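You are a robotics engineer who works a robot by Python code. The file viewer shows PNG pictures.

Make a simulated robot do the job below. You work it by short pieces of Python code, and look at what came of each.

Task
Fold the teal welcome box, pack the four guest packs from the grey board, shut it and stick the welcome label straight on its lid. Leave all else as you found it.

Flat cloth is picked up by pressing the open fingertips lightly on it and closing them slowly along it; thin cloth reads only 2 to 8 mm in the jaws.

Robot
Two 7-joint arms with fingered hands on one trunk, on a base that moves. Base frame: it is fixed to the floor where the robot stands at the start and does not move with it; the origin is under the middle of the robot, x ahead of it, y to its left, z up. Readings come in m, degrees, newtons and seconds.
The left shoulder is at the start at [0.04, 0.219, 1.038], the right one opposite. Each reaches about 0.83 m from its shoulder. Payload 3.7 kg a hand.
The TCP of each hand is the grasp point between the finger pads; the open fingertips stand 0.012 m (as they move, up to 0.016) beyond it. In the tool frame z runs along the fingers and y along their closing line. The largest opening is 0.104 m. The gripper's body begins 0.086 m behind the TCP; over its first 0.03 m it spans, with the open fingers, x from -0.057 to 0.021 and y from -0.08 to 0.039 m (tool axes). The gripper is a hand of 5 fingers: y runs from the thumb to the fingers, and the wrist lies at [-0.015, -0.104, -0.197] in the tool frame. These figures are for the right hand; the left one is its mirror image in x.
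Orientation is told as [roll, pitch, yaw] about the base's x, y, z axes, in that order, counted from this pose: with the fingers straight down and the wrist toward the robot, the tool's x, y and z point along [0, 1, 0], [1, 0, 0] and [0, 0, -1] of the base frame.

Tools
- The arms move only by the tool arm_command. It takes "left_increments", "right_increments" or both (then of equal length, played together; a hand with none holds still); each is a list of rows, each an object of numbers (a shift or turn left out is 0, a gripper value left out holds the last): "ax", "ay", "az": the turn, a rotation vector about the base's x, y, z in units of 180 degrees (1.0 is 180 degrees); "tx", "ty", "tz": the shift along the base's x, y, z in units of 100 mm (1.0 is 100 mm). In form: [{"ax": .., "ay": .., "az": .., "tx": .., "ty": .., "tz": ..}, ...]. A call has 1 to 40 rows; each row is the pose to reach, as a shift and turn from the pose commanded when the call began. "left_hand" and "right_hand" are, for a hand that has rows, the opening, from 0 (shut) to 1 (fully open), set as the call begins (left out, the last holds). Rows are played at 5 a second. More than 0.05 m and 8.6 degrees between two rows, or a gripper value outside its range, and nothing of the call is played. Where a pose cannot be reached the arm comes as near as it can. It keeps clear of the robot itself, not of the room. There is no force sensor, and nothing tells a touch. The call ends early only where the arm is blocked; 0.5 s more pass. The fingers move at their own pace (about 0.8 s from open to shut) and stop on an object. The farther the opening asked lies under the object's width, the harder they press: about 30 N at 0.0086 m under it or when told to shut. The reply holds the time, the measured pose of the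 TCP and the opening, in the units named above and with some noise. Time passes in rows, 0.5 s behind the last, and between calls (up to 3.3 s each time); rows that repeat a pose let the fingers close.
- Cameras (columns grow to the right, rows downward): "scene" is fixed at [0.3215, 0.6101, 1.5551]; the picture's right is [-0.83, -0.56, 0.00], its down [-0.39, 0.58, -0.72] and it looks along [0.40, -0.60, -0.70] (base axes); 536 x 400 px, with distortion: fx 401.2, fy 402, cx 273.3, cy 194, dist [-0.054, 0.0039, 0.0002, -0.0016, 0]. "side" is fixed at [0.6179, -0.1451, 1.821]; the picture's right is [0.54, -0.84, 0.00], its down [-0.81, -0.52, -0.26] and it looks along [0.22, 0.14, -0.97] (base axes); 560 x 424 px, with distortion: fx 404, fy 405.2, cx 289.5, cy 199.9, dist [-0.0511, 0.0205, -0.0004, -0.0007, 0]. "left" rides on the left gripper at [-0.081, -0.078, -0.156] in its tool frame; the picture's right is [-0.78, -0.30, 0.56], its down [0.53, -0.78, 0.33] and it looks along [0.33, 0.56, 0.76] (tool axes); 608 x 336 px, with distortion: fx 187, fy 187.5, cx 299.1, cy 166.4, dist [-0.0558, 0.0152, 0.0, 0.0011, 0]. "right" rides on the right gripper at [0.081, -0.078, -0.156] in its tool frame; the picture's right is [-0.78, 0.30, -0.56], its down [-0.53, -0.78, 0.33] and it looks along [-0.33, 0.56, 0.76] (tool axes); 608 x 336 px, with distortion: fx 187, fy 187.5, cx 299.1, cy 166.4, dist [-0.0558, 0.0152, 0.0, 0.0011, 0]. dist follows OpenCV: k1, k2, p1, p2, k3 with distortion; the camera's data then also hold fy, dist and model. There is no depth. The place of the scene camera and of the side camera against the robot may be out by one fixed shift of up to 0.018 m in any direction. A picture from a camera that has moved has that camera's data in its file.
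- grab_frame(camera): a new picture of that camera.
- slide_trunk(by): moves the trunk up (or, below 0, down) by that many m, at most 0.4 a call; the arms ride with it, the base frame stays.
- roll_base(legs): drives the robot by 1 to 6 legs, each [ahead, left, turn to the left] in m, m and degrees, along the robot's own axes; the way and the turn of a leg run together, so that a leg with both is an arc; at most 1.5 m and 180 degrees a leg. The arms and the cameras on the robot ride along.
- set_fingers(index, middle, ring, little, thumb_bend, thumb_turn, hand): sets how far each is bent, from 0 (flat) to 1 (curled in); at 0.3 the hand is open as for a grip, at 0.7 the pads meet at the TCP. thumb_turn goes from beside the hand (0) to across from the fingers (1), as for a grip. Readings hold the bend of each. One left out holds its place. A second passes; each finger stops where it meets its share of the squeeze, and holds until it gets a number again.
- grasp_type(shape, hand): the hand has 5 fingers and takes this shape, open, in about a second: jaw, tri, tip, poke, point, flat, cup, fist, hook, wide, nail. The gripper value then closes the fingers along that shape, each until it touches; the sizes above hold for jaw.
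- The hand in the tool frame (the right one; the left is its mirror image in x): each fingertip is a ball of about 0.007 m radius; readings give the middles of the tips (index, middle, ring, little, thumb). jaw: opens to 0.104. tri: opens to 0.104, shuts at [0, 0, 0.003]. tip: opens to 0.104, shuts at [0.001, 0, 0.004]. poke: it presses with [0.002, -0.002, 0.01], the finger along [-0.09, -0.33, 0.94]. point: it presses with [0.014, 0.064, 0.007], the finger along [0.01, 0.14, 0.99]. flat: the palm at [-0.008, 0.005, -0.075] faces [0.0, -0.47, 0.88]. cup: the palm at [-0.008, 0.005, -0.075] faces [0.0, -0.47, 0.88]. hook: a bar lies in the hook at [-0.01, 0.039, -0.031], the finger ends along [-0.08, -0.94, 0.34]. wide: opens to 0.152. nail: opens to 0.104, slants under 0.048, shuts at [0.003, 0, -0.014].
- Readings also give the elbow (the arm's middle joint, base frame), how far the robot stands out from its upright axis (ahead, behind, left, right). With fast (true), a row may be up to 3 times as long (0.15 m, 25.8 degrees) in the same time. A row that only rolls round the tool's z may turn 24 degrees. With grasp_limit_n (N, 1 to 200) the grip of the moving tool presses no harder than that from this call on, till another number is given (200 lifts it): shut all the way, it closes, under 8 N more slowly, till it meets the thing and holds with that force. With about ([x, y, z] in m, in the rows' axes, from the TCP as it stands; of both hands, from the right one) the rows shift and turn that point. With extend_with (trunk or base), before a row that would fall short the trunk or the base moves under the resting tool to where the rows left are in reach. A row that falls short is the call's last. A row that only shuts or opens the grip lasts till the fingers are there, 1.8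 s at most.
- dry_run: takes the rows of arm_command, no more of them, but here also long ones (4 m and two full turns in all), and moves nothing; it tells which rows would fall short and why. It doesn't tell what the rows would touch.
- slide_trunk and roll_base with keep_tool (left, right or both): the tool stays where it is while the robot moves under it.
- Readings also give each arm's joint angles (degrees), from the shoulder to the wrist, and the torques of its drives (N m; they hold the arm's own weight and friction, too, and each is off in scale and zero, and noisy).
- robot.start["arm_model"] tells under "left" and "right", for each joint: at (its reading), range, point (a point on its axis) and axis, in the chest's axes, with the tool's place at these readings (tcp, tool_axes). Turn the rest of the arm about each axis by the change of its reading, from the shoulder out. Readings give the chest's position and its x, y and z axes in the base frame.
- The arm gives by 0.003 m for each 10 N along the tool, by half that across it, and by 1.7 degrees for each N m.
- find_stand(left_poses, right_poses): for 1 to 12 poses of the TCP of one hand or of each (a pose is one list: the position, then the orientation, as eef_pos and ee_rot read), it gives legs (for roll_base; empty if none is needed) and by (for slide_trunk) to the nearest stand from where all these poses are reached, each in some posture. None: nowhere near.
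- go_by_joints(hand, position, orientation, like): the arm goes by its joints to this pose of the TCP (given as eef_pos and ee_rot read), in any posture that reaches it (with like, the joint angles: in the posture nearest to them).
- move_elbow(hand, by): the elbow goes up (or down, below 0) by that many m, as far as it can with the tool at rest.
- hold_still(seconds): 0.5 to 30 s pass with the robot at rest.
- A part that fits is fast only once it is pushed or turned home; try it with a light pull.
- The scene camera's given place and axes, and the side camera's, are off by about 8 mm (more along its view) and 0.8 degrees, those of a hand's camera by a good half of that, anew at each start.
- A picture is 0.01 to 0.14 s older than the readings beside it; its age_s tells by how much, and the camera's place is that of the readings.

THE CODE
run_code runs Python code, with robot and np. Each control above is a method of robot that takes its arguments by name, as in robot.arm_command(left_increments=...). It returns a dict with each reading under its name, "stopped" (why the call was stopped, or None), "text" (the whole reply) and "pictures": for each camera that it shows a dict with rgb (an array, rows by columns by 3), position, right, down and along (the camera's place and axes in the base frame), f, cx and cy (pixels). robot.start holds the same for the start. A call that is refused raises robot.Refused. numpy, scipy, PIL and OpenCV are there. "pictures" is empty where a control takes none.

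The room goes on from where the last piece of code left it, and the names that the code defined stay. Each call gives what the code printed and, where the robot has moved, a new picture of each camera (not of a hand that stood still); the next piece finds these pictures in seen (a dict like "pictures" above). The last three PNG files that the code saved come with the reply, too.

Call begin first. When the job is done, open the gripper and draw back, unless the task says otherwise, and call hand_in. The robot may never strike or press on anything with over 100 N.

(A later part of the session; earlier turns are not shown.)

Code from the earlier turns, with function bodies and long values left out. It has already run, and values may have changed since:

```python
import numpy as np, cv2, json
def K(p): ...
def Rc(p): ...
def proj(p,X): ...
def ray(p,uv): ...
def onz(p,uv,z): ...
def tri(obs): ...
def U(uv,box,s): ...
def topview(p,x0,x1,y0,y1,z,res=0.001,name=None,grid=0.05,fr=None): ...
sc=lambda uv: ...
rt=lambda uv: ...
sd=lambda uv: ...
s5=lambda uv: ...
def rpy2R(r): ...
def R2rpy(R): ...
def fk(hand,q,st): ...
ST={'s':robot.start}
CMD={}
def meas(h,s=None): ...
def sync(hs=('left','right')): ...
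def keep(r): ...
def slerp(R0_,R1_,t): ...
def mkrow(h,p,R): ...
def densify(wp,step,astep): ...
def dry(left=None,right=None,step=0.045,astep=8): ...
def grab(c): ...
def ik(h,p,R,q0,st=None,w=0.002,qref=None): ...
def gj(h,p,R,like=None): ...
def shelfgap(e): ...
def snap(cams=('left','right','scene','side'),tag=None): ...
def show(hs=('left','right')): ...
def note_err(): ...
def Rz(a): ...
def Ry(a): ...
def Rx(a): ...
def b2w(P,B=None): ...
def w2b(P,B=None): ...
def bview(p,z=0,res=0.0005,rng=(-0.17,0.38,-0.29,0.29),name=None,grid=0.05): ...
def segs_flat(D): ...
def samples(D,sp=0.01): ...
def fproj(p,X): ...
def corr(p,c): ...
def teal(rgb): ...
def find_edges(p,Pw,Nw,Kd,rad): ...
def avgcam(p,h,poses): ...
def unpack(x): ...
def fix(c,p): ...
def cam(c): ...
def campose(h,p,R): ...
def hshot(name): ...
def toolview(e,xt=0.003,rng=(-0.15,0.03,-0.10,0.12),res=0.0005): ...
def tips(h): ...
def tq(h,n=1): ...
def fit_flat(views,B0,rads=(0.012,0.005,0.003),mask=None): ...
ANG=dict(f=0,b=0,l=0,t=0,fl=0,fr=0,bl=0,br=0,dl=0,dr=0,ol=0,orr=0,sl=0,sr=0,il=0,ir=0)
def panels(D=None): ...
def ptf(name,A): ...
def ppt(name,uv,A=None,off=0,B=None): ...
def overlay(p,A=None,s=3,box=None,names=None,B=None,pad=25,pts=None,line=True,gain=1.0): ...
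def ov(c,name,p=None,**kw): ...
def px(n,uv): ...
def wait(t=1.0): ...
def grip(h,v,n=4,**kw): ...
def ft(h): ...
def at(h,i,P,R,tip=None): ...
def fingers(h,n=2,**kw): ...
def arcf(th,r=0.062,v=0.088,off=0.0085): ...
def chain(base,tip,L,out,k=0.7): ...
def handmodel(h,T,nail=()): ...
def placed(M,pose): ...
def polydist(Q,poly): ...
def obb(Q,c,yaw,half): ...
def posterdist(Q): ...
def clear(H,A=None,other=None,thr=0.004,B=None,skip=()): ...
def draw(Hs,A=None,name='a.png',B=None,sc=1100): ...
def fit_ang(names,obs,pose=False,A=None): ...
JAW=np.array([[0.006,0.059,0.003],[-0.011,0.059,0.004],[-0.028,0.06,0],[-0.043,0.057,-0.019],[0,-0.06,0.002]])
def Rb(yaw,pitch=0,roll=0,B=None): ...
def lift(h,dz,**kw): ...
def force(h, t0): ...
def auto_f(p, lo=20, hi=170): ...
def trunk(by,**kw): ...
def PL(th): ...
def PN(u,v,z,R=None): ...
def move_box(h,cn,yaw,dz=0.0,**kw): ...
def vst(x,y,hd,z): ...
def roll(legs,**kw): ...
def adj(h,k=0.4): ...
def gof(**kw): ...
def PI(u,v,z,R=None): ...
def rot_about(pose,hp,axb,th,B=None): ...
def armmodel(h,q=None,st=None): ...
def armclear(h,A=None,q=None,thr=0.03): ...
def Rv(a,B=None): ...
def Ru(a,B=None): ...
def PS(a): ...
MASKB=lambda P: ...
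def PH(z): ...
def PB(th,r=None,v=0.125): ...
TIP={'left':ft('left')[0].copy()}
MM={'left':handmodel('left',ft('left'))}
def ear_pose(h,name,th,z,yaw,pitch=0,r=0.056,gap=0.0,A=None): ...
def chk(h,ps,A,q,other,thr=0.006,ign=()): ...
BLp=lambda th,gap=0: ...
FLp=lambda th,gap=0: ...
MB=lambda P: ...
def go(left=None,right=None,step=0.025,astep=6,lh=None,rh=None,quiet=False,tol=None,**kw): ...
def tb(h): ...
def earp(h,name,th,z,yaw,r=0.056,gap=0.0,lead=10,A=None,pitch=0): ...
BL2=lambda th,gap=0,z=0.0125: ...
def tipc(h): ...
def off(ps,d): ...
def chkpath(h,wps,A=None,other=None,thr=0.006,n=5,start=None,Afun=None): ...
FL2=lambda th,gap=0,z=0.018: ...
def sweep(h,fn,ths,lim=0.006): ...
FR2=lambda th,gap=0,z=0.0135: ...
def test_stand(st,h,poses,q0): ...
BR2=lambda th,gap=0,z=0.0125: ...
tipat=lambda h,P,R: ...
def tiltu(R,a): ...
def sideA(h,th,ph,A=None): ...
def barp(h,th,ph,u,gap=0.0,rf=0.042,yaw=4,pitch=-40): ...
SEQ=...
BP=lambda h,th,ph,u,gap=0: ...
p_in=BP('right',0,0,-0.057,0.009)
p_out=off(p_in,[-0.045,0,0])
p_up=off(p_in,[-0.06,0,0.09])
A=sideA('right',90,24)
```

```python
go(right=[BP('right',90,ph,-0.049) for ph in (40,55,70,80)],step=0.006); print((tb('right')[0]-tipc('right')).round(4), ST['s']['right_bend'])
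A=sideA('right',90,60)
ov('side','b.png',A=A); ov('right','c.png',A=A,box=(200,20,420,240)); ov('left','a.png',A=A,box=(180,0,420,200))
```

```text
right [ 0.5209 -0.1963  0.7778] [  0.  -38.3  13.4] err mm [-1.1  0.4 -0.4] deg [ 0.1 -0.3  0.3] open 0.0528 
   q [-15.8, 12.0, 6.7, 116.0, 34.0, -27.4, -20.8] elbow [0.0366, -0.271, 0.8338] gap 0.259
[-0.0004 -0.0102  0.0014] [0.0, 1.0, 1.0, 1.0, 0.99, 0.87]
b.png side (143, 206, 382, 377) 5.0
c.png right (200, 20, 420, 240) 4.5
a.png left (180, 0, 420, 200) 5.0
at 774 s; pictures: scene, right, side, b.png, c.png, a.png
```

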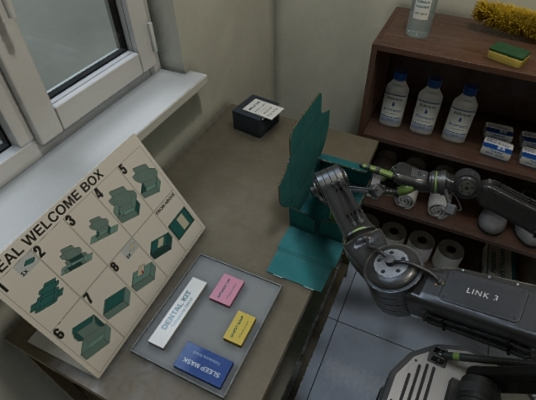

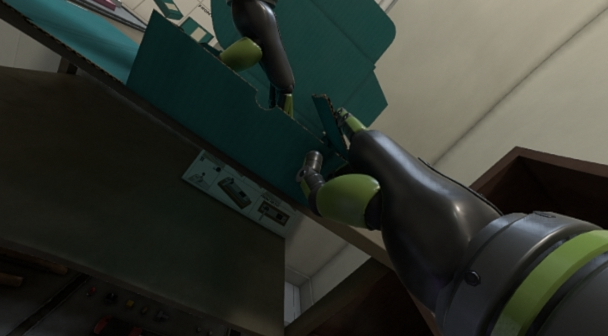

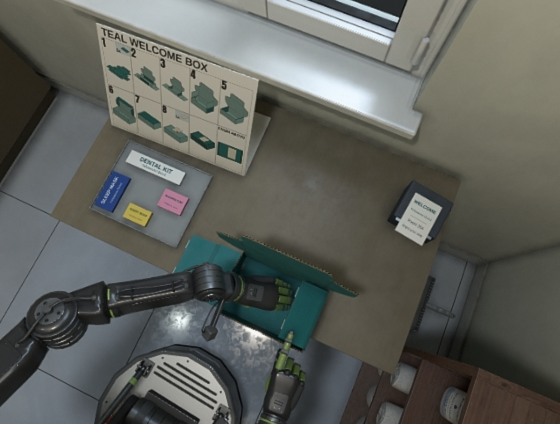

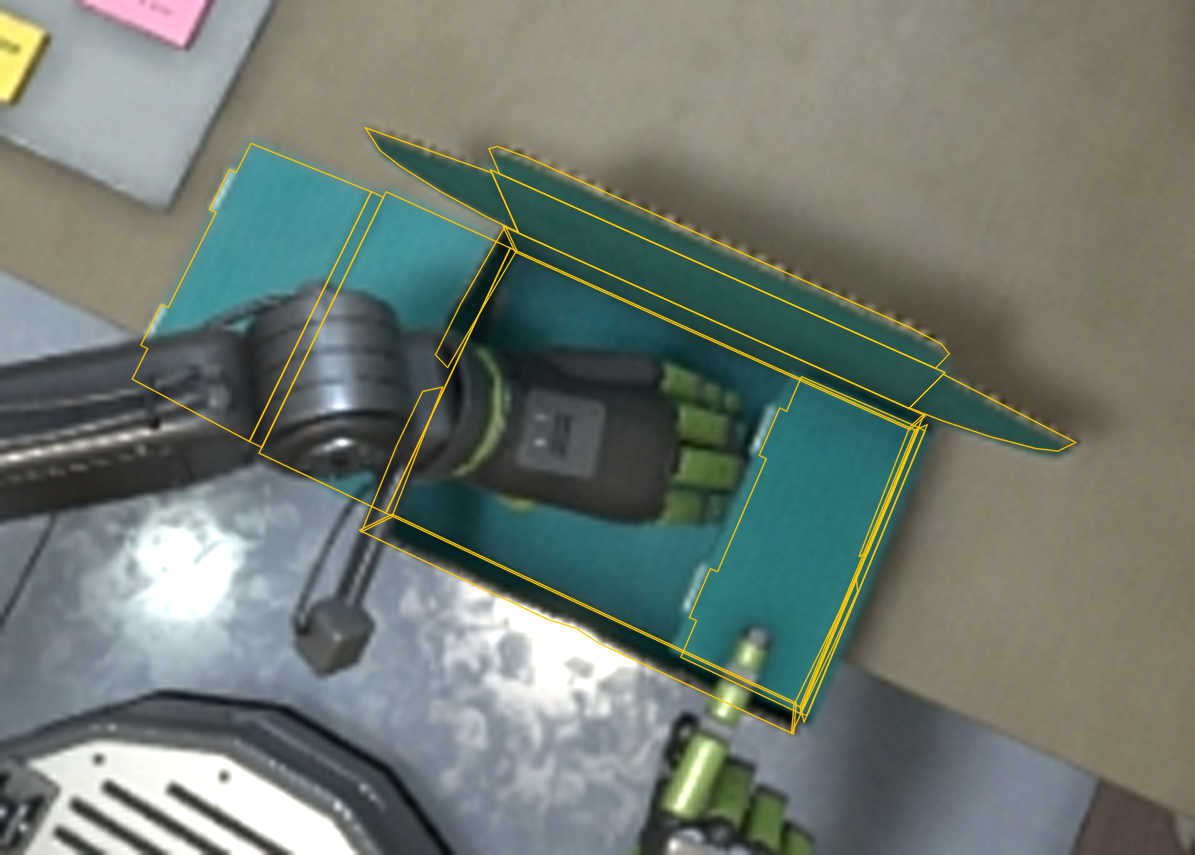

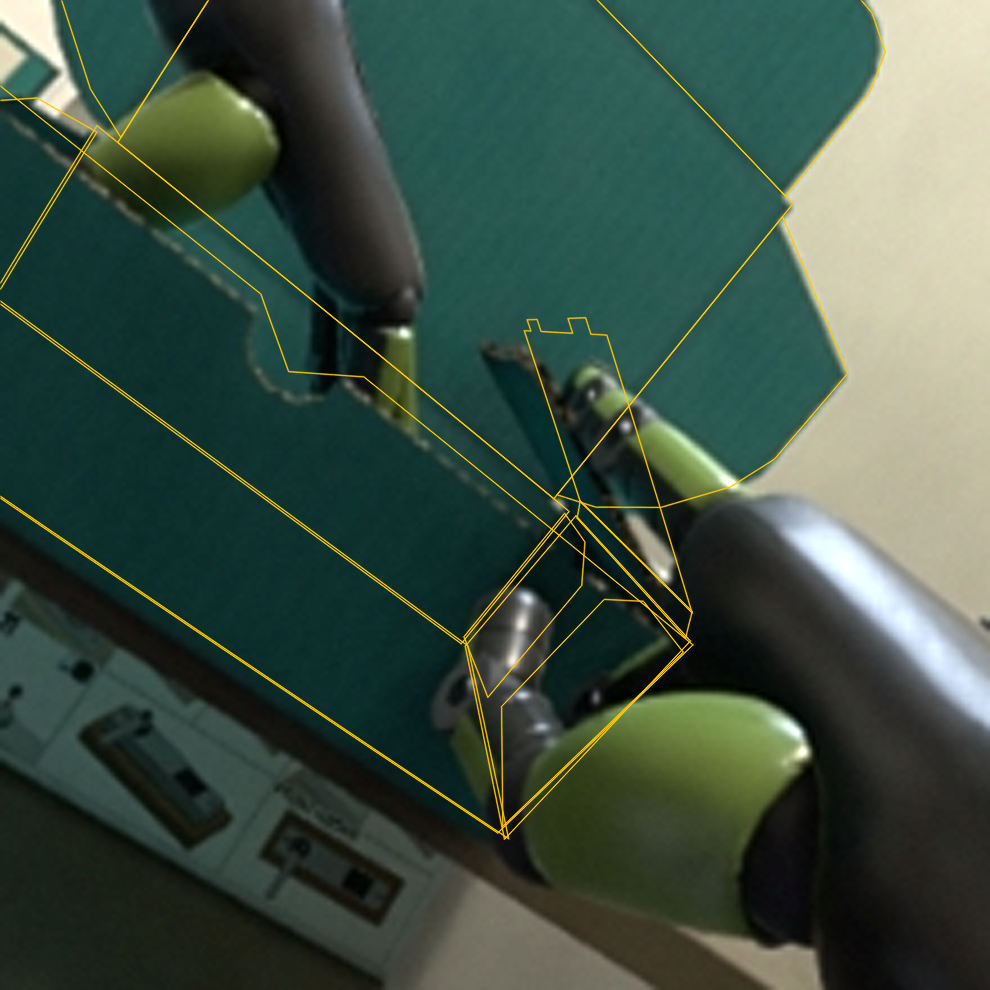

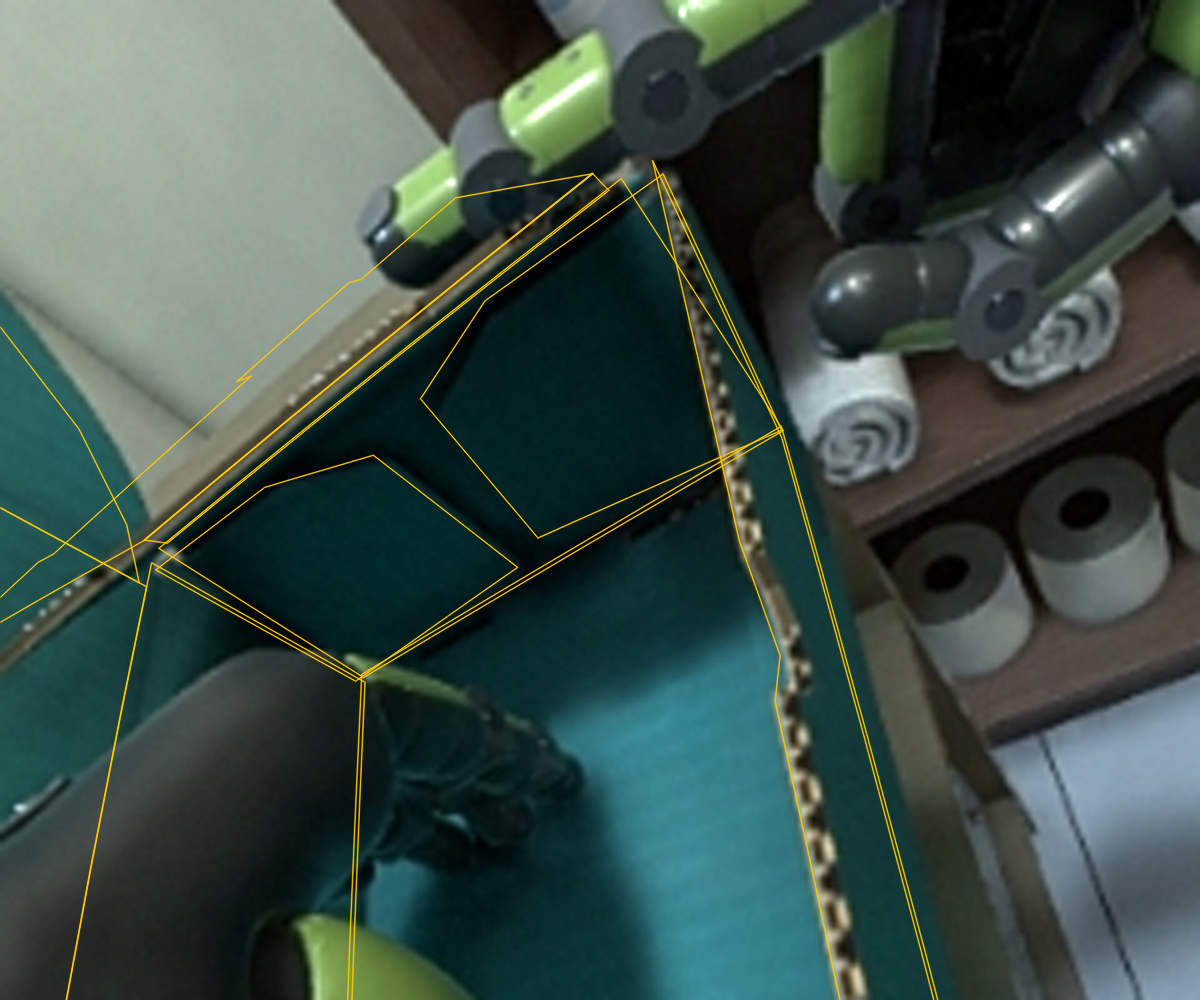

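```python
go(right=[BP('right',90,60,-0.049),BP('right',85,40,-0.049),BP('right',72,28,-0.049),BP('right',55,22,-0.05),BP('right',42,20,-0.055)],step=0.008,quiet=True)
gof(right=off(CMD['right'],[-0.06,0.02,0.02]))
A=sideA('right',60,35)
ov('side','b.png',A=A); ov('right','c.png',A=A,box=(180,20,420,240)); ov('scene','a.png',A=A)
```

```text
right [ 0.477  -0.3147  0.7897] [  0.1 -41.6  13.4] err mm [-2.4 -0.3  1.7] deg [0.  0.2 0.4] open 0.0508 
   q [-34.8, 43.0, 10.6, 113.2, 67.9, -1.0, -26.3] elbow [-0.0008, -0.4265, 0.9348] gap 0.113
b.png side (143, 206, 382, 381) 5.0
c.png right (180, 20, 420, 240) 4.5
a.png scene (241, 66, 403, 317) 4.0
at 783 s; pictures: scene, right, side, b.png, c.png, a.png
```

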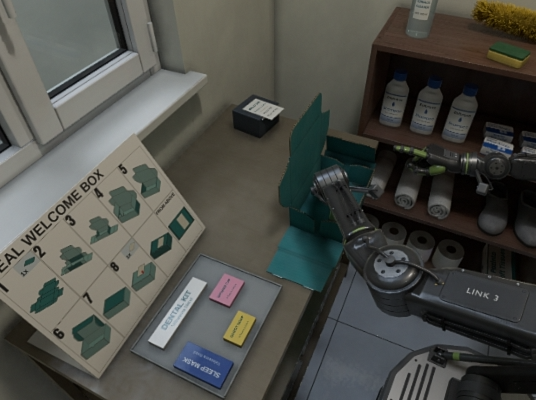

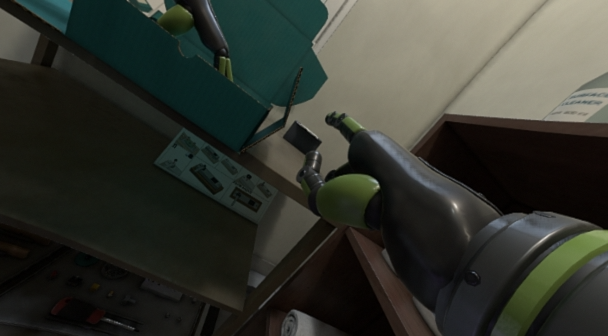

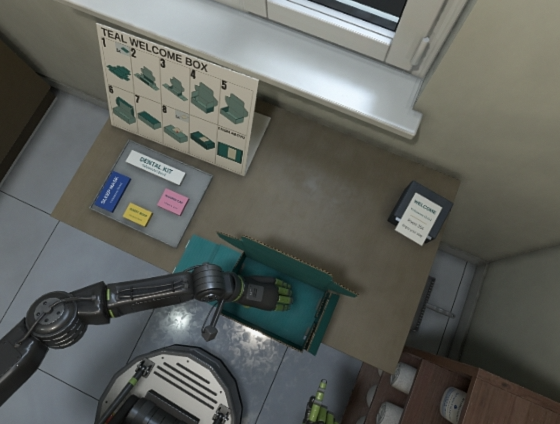

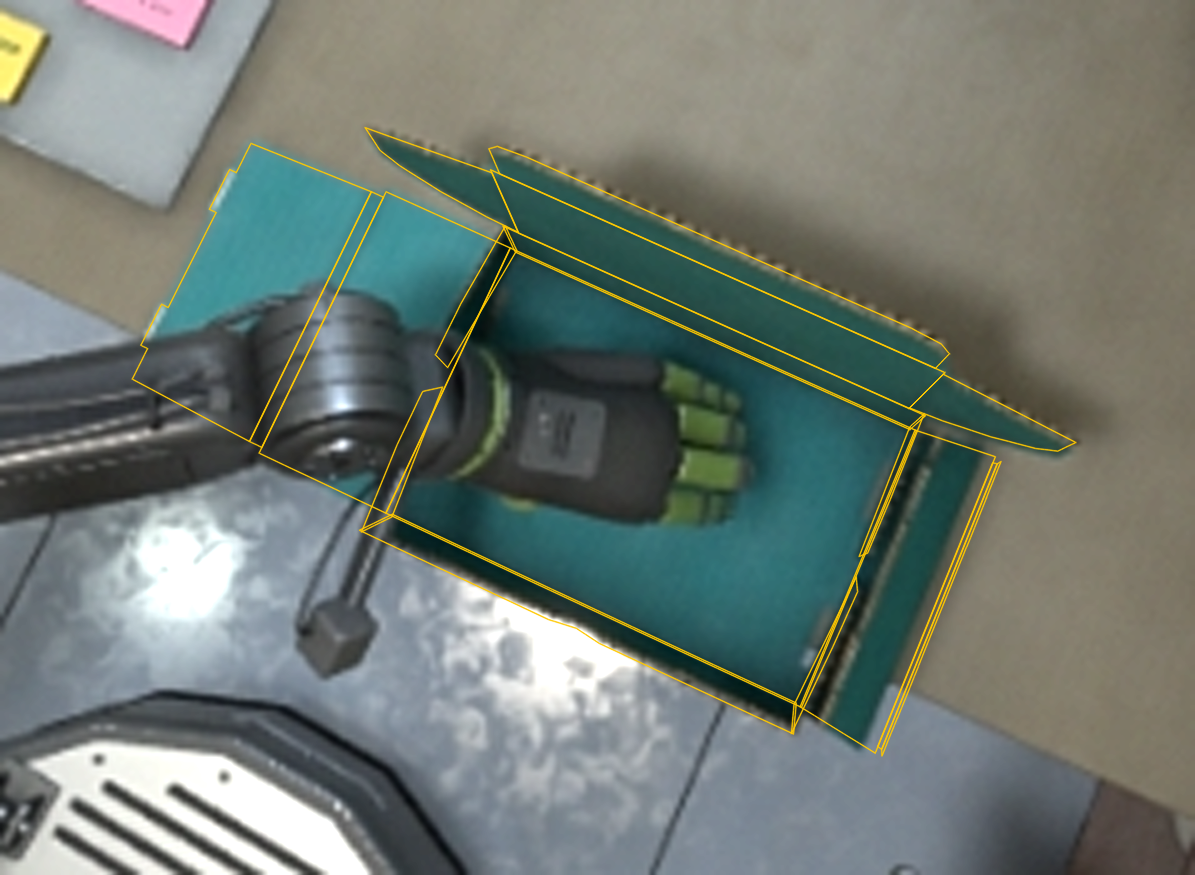

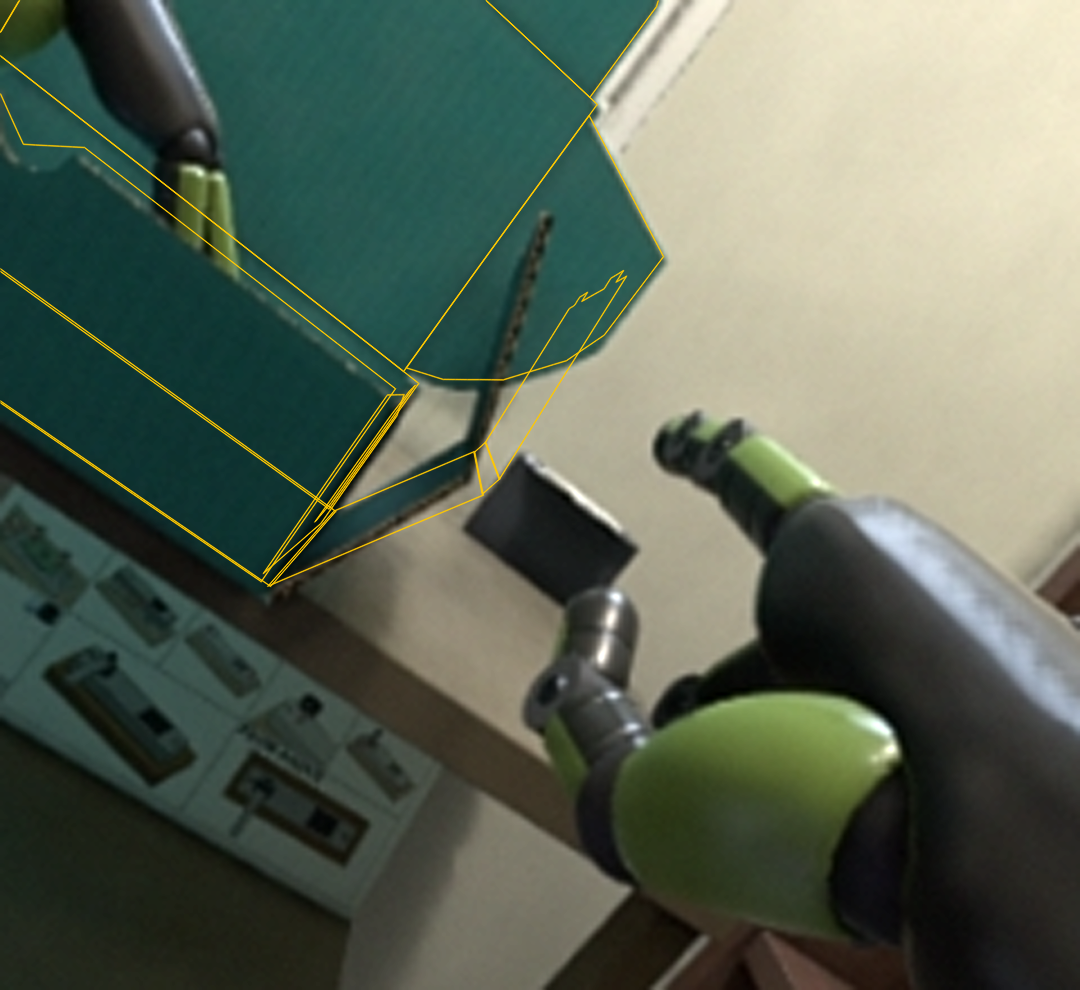

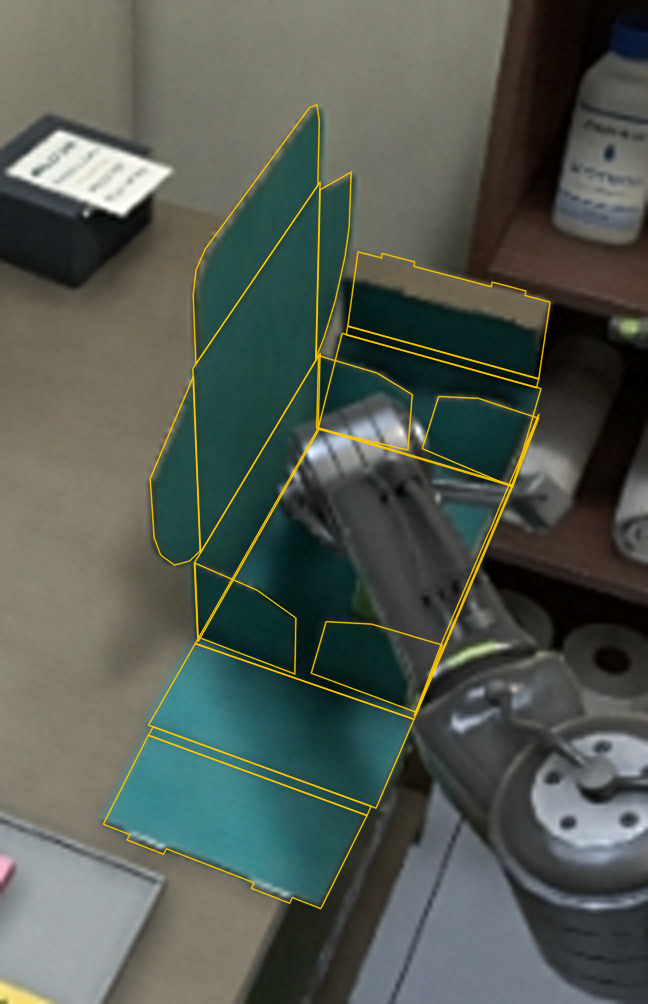

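```python
A,_=fit_ang(['orr','sr'],[(px('c',(546,213)),'ir',(-0.067,-0.2632)),(px('c',(472,476)),'orr',(-0.0745,-0.1865)),(px('b',(880,570)),'ir',[(-0.06,-0.2632),(0.06,-0.2632)]),(px('a',(450,307)),'ir',[(-0.06,-0.2632),(0.06,-0.2632)])],A=sideA('right',66,45))
ANG.update(A)
go(left=(b2w([-0.008,0.02,0.02]),Rb(-76)),step=0.008,quiet=True); adj('left')
gof(left=[(b2w([-0.012,0.03,0.125]),Rb(-74)),(b2w([-0.09,0.16,0.15]),Rb(-45,-10)),(b2w([-0.17,0.22,0.10]),Rb(-15,-28))])
keep(robot.grasp_type(shape='point',hand='left')); keep(robot.grasp_type(shape='jaw',hand='right'))
print(fingers('left',3,index=0.0,middle=1,ring=1,little=1).round(4))
MM['right']=handmodel('right',JAW); TIP['left']=ft('left')[0].copy(); MM['left']=handmodel('left',ft('left'))
WR=[(b2w([-0.16,-0.13,0.15]),Rb(25,-15)),(b2w([-0.06,-0.03,0.155]),Rb(55,-3)),(b2w([-0.012,-0.012,0.13]),Rb(72)),(b2w([-0.008,-0.012,0.02]),Rb(74))]
chkpath('right',WR,other=placed(MM['left'],CMD['left']),thr=0.015)
print(dry(right=WR))
```

```text
{'orr': 65.8, 'sr': 26.1}  res [-0.5  0.   0.2 -0.2 -0.5 -0.3]
left [0.4111 0.095  0.8635] [  0.1 -28.1  -5.9] err mm [-1.  -1.1 -0.9] deg [ 0.1 -0.1  0. ] open 0.0955 
   q [51.7, 35.4, -94.7, 139.9, -16.2, -95.6, 85.3] elbow [0.2608, 0.4193, 0.9657] 
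[[-0.012   0.0969 -0.026 ]
 [ 0.0108 -0.0064 -0.057 ]
 [ 0.0249 -0.0101 -0.0634]
 [ 0.0375 -0.0098 -0.0673]
 [-0.0182  0.0304 -0.0264]]
0 [-10, 65, 12, 127, 71, -54, 0] {} ik 0.0 0.033
1 [46, 40, -28, 98, 75, -84, -25] {} ik 0.0 0.105
2 [56, 29, -35, 74, 78, -89, -49] {} ik 0.0 0.151
3 [49, 26, -37, 64, 76, -79, -62] {'idxT:base': 10.0, 'midT:base': 9.0, 'rngT:base': 13.0, 'thT:base': 11.0, 'cuff:ir': 12.4, 'idxT:table': 12.2, 'midT:table': 11.2, 'thT:table': 13.2} ik 0.0 0.169
every row is in reach
right fingertips at the last pose, as now bent (base frame): [[0.611, -0.048, 0.78], [0.628, -0.05, 0.779], [0.645, -0.051, 0.783], [0.659, -0.056, 0.802], [0.602, -0.167, 0.781]]
{'stopped': None, 'text': 'every row is in reach\nright fingertips at the last pose, as now bent (base frame): [[0.611, -0.048, 0.78], [0.628, -0.05, 0.779], [0.645, -0.051, 0.783], [0.659, -0.056, 0.802], [0.602, -0.167, 0.781]]', 'every row is in reach': '', 'right fingertips at the last pose, as now bent (base frame)': [[0.611, -0.048, 0.78], [0.628, -0.05, 0.779], [0.645, -0.051, 0.783], [0.659, -0.056, 0.802], [0.602, -0.167, 0.781]], 'pictures': {}}
at 796 s; pictures: scene, right, left, side
```

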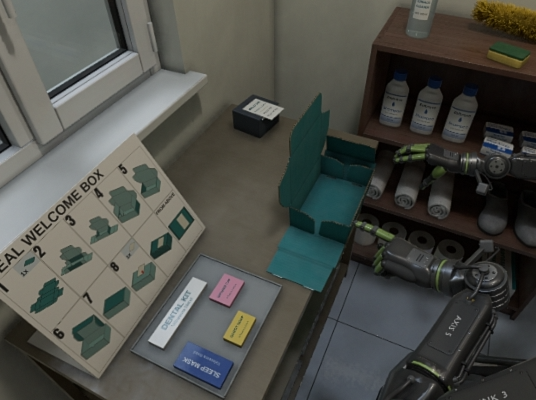

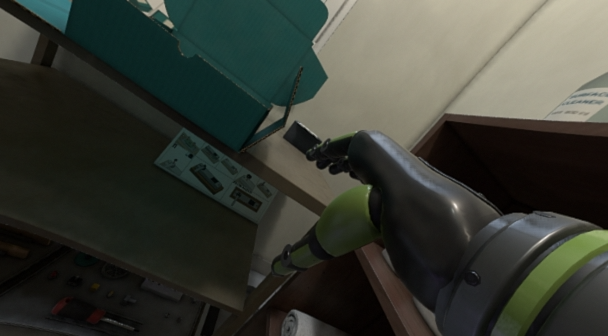

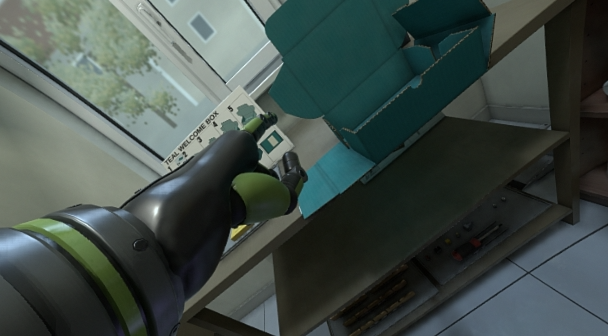

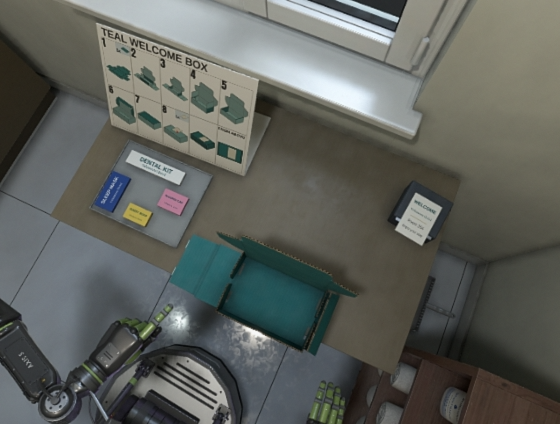

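```python
keep(robot.move_elbow(hand='right',by=-0.09))
gof(right=WR[:1],rh=1.0); gof(right=WR[1:3]); gof(right=WR[3],step=0.015,quiet=True)
t0R=tq('right').copy()
for z in (0.010,0.003,-0.002):
    go(right=(b2w([-0.008,-0.012,z]),Rb(74,-0.7)),quiet=True,tol=0.018); print(z,force('right',t0R))
print(tb('right').round(4))
BP=lambda h,th,ph,u,gap=0: barp(h,th,ph,u,gap,yaw=20,pitch=np.interp(th,[0,30,80],[-45,-42,-36]))
SEQ=[(0,0,-0.057),(5,2,-0.057),(10,5,-0.054),(15,9,-0.046),(22,13,-0.042),(35,18,-0.040),(50,20,-0.040),(65,20,-0.040),(80,21,-0.042),(90,24,-0.045),(90,40,-0.047),(90,55,-0.047),(90,70,-0.047),(90,80,-0.047)]
oth=placed(MM['right'],meas('right')); q=np.array(ST['s']['left_joint angles'])
for th,ph,u in SEQ[::2]+SEQ[-1:]:
    q,c_,e=chk('left',BP('left',th,ph,u),sideA('left',th,ph),q,oth,thr=0.008); print(th,ph,np.round(q),c_,e, clear(oth,sideA('left',th,ph),thr=0.012,skip=('base','table')))
p_in=BP('left',0,0,-0.057,0.009); p_out=off(p_in,[-0.045,0,0]); p_up=off(p_in,[-0.06,0,0.09])
chkpath('left',[p_up,p_out,p_in],other=oth,thr=0.012)
_=dry(left=[p_up,p_out,p_in]+[BP('left',*s_) for s_ in SEQ[::2]])
```

```text
right [ 0.4803 -0.2472  0.9146] [  0.  -14.7  34.2] err mm [3.  0.7 0.2] deg [-0.2  0.2  0.1] open 0.1018 
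   q [1.4, 42.5, 17.3, 126.7, 64.7, -77.5, -10.4] elbow [0.1363, -0.4167, 0.9082] gap 0.098
right [ 0.603  -0.1087  0.8937] [ 0.1  0.1 80.9] err mm [-1.8 -0.7 -0.7] deg [-0.1  0.1 -0.2] open 0.1018 
   q [53.4, 25.7, -27.4, 75.4, 72.5, -93.4, -49.5] elbow [0.3485, -0.3108, 0.9774] gap 0.164
0.01 [ 0.6  1.7 -2.6]
0.003 [  2.4   1.8 -10.1]
-0.002 [  3.7   2.1 -16.2]
[[ 0.0042  0.0463  0.006 ]
 [ 0.0205  0.0398  0.0053]
 [ 0.0373  0.0372  0.009 ]
 [ 0.0504  0.0303  0.0293]
 [-0.0217 -0.0707  0.0047]]
0 0 [  45.   34. -116.   91.  -58.  -72.  130.] {'idx2:il': -5.2, 'idxT:il': -5.2, 'idxT:table': 4.9} (np.float64(0.0), '') {'cuff:ir': -0.9}
10 5 [  47.   37. -115.   98.  -55.  -71.  126.] {'idx2:il': -4.2, 'idxT:il': -4.2} (np.float64(0.0), '') {'cuff:ir': -0.9}
22 13 [  51.   38. -114.  104.  -49.  -70.  121.] {'idx1:il': 6.6, 'idx2:il': -2.2, 'idxT:il': -2.2} (np.float64(0.0), '') {'cuff:ir': -0.9}
50 20 [  57.   36. -111.  114.  -36.  -73.  109.] {'idx2:il': 2.0, 'idxT:il': 0.5} (np.float64(0.0), '') {'cuff:ir': -0.9}
80 21 [  60.   27. -107.  115.  -23.  -79.  101.] {'idx2:il': 5.7, 'idxT:il': 0.5} (np.float64(0.0), '') {'cuff:ir': -0.9}
90 40 [  59.   20. -106.  111.  -22.  -81.  100.] {'idxT:il': 0.5} (np.float64(0.0), '') {'cuff:ir': -0.9}
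90 70 [  57.   16. -107.  106.  -23.  -80.  101.] {'idxT:il': 0.5} (np.float64(0.0), '') {'cuff:ir': -0.9}
90 80 [  56.   16. -107.  104.  -24.  -80.  102.] {'idxT:il': 0.5} (np.float64(0.0), '') {'cuff:ir': -0.9}
0 [41, 44, -110, 116, -59, -76, 113] {} ik 0.0 
1 [36, 36, -111, 94, -64, -73, 127] {} ik 0.0 
2 [39, 34, -109, 89, -62, -68, 129] {'idxT:il': 3.6, 'idx2:il': 3.6, 'idxT:table': 4.9} ik 0.0 
every row is in reach
left fingertips at the last pose, as now bent (base frame): [[0.556, -0.029, 0.863], [0.459, 0.012, 0.829], [0.456, 0.028, 0.832], [0.456, 0.04, 0.835], [0.502, -0.024, 0.827]]
at 806 s; pictures: scene, right, side
```

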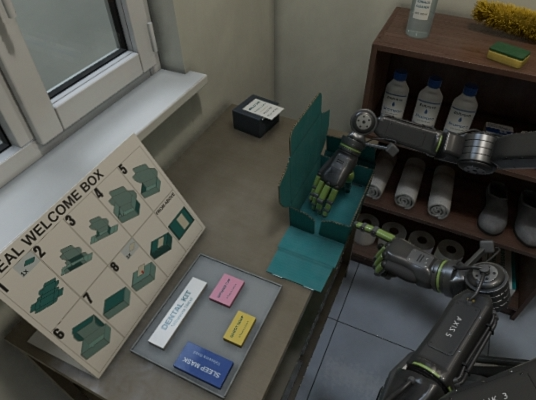

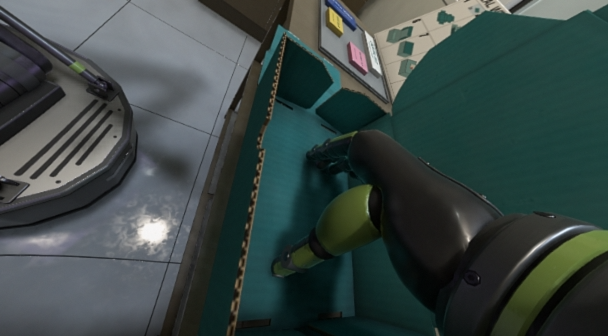

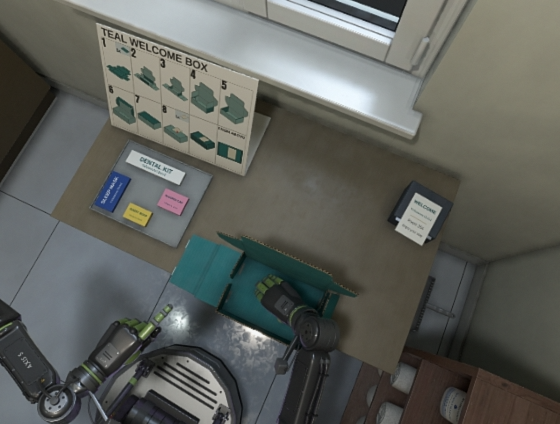

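```python
gof(left=[p_up],quiet=True); gof(left=[p_out],step=0.015,quiet=True); gof(left=[p_in],step=0.008)
print(tb('left')[0].round(4))
go(left=[BP('left',*s_) for s_ in SEQ[:6]],step=0.008); print((tb('left')[0]-tipc('left')).round(4))
A=sideA('left',35,18)
ov('side','b.png',A=A); ov('left','c.png',A=A,box=(150,0,480,300))
```

```text
left [0.4752 0.1515 0.6581] [  0.1 -45.1 -11. ] err mm [ 0.9  0.9 -0.9] deg [ 0.1 -0.1 -0. ] open 0.051 
   q [38.8, 34.9, -108.6, 89.0, -62.7, -67.4, 129.3] elbow [0.2107, 0.416, 0.922] 
[-0.0564  0.2362 -0.0212]
left [0.4898 0.1299 0.7553] [ -0.1 -41.4 -10.5] err mm [0.1 0.1 0.6] deg [-0.1  0.   0.3] open 0.048 
   q [48.3, 40.2, -104.9, 110.5, -45.0, -67.3, 110.4] elbow [0.2356, 0.4413, 0.9617] 
[ 0.0009  0.0014 -0.0062]
b.png side (147, 206, 382, 380) 5.1
c.png left (150, 0, 480, 300) 3.3
at 817 s; pictures: scene, right, left, side, b.png, c.png
```

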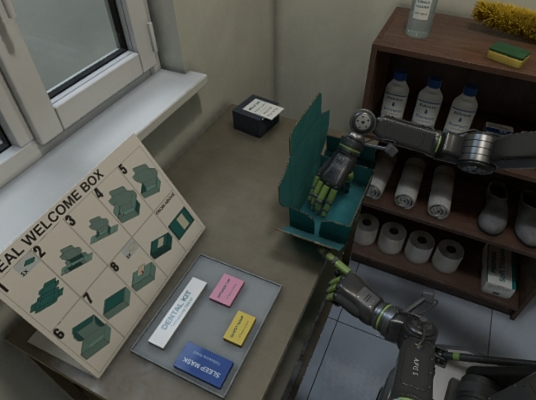

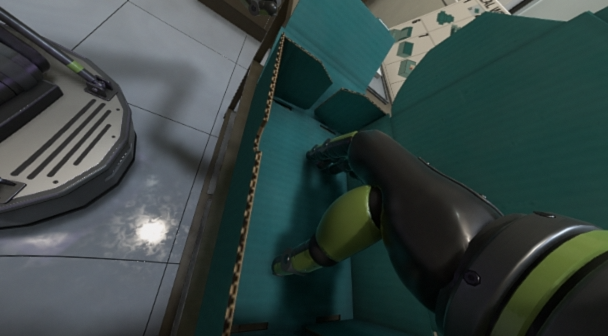

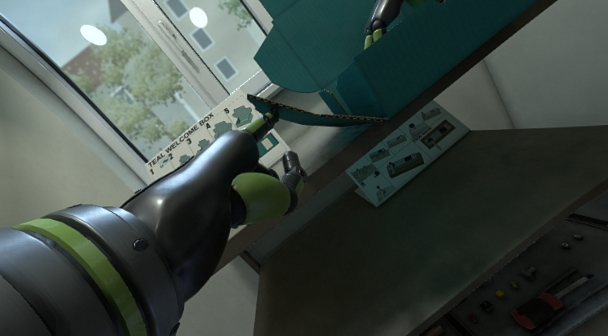

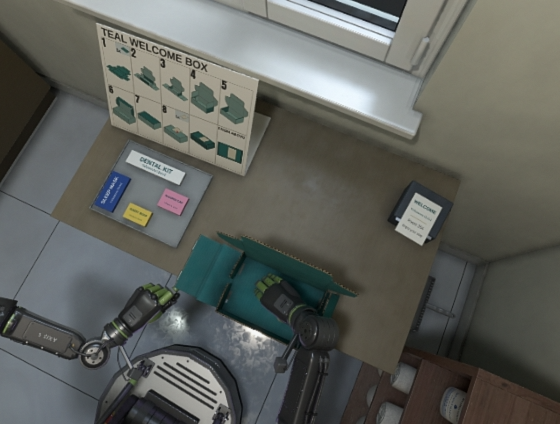

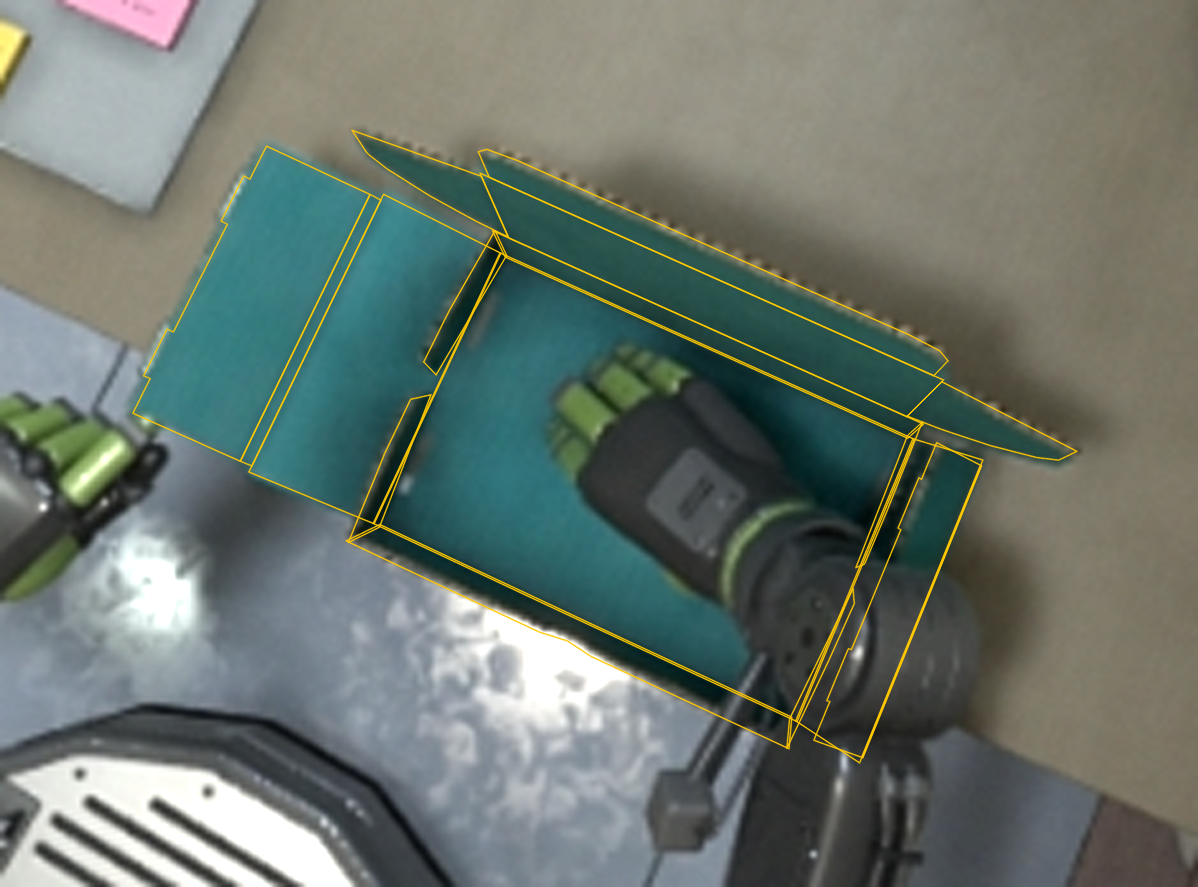

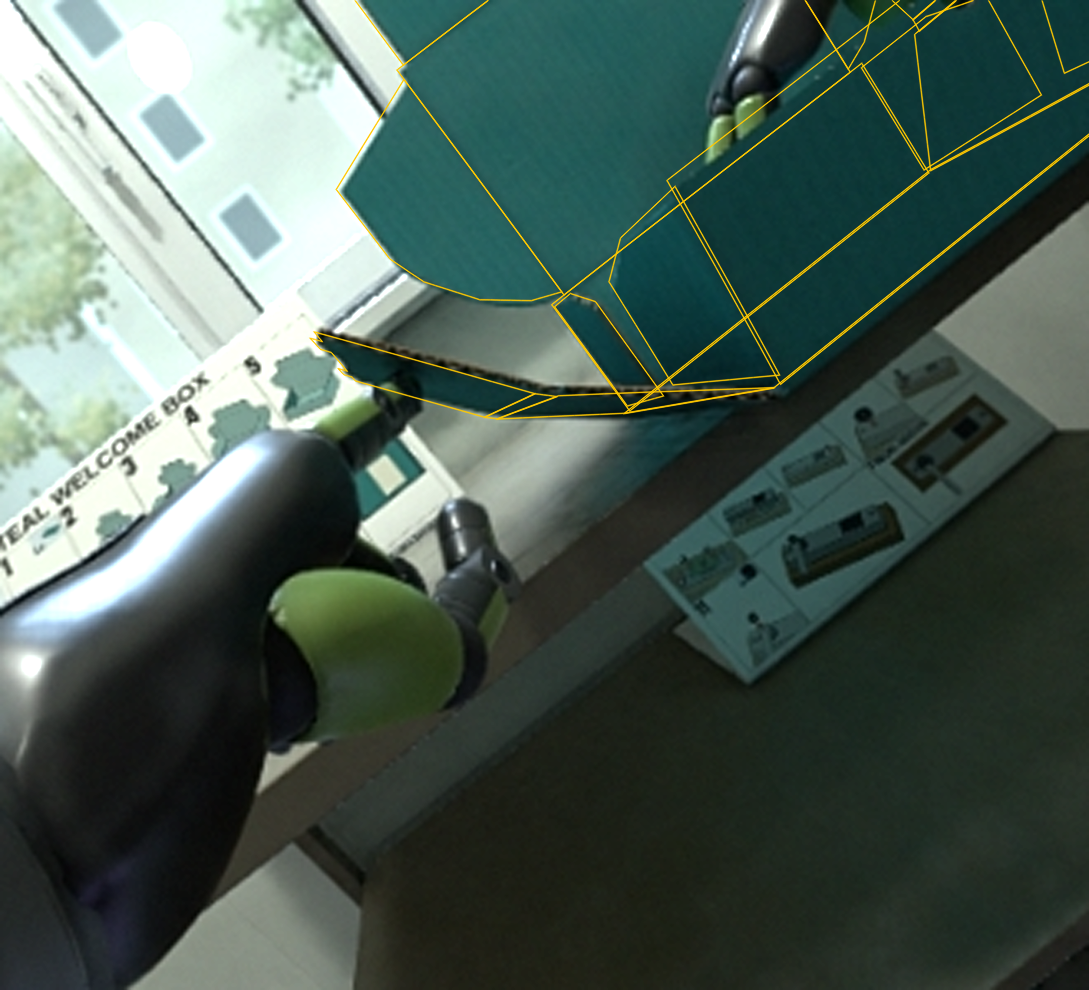

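```python
go(left=[BP('left',*s_) for s_ in SEQ[6:10]],step=0.008,quiet=True); e=tb('left')[0]-tipc('left'); print(e.round(4))
ov('right','a.png',A=sideA('left',90,18),box=(200,0,440,200))
assert np.linalg.norm(e)<0.016
go(left=[BP('left',*s_) for s_ in SEQ[10:]],step=0.006); print((tb('left')[0]-tipc('left')).round(4))
A=sideA('left',88,76)
ov('side','b.png',A=A); ov('right','c.png',A=A,box=(200,0,440,200))
```

```text
[ 0.0001 -0.0064  0.0034]
a.png right (200, 0, 440, 200) 5.0
left [ 0.4959 -0.0101  0.7783] [ -0.2 -36.3 -10.7] err mm [-1.7 -1.1 -0.6] deg [-0.2 -0.3  0.1] open 0.0596 
   q [49.8, 17.0, -100.3, 104.7, -27.9, -77.6, 95.9] elbow [0.2904, 0.329, 0.9345] 
[0.0005 0.0086 0.0105]
b.png side (188, 206, 382, 380) 5.7
c.png right (200, 0, 440, 200) 5.0
at 827 s; pictures: scene, left, side, a.png, b.png, c.png
```

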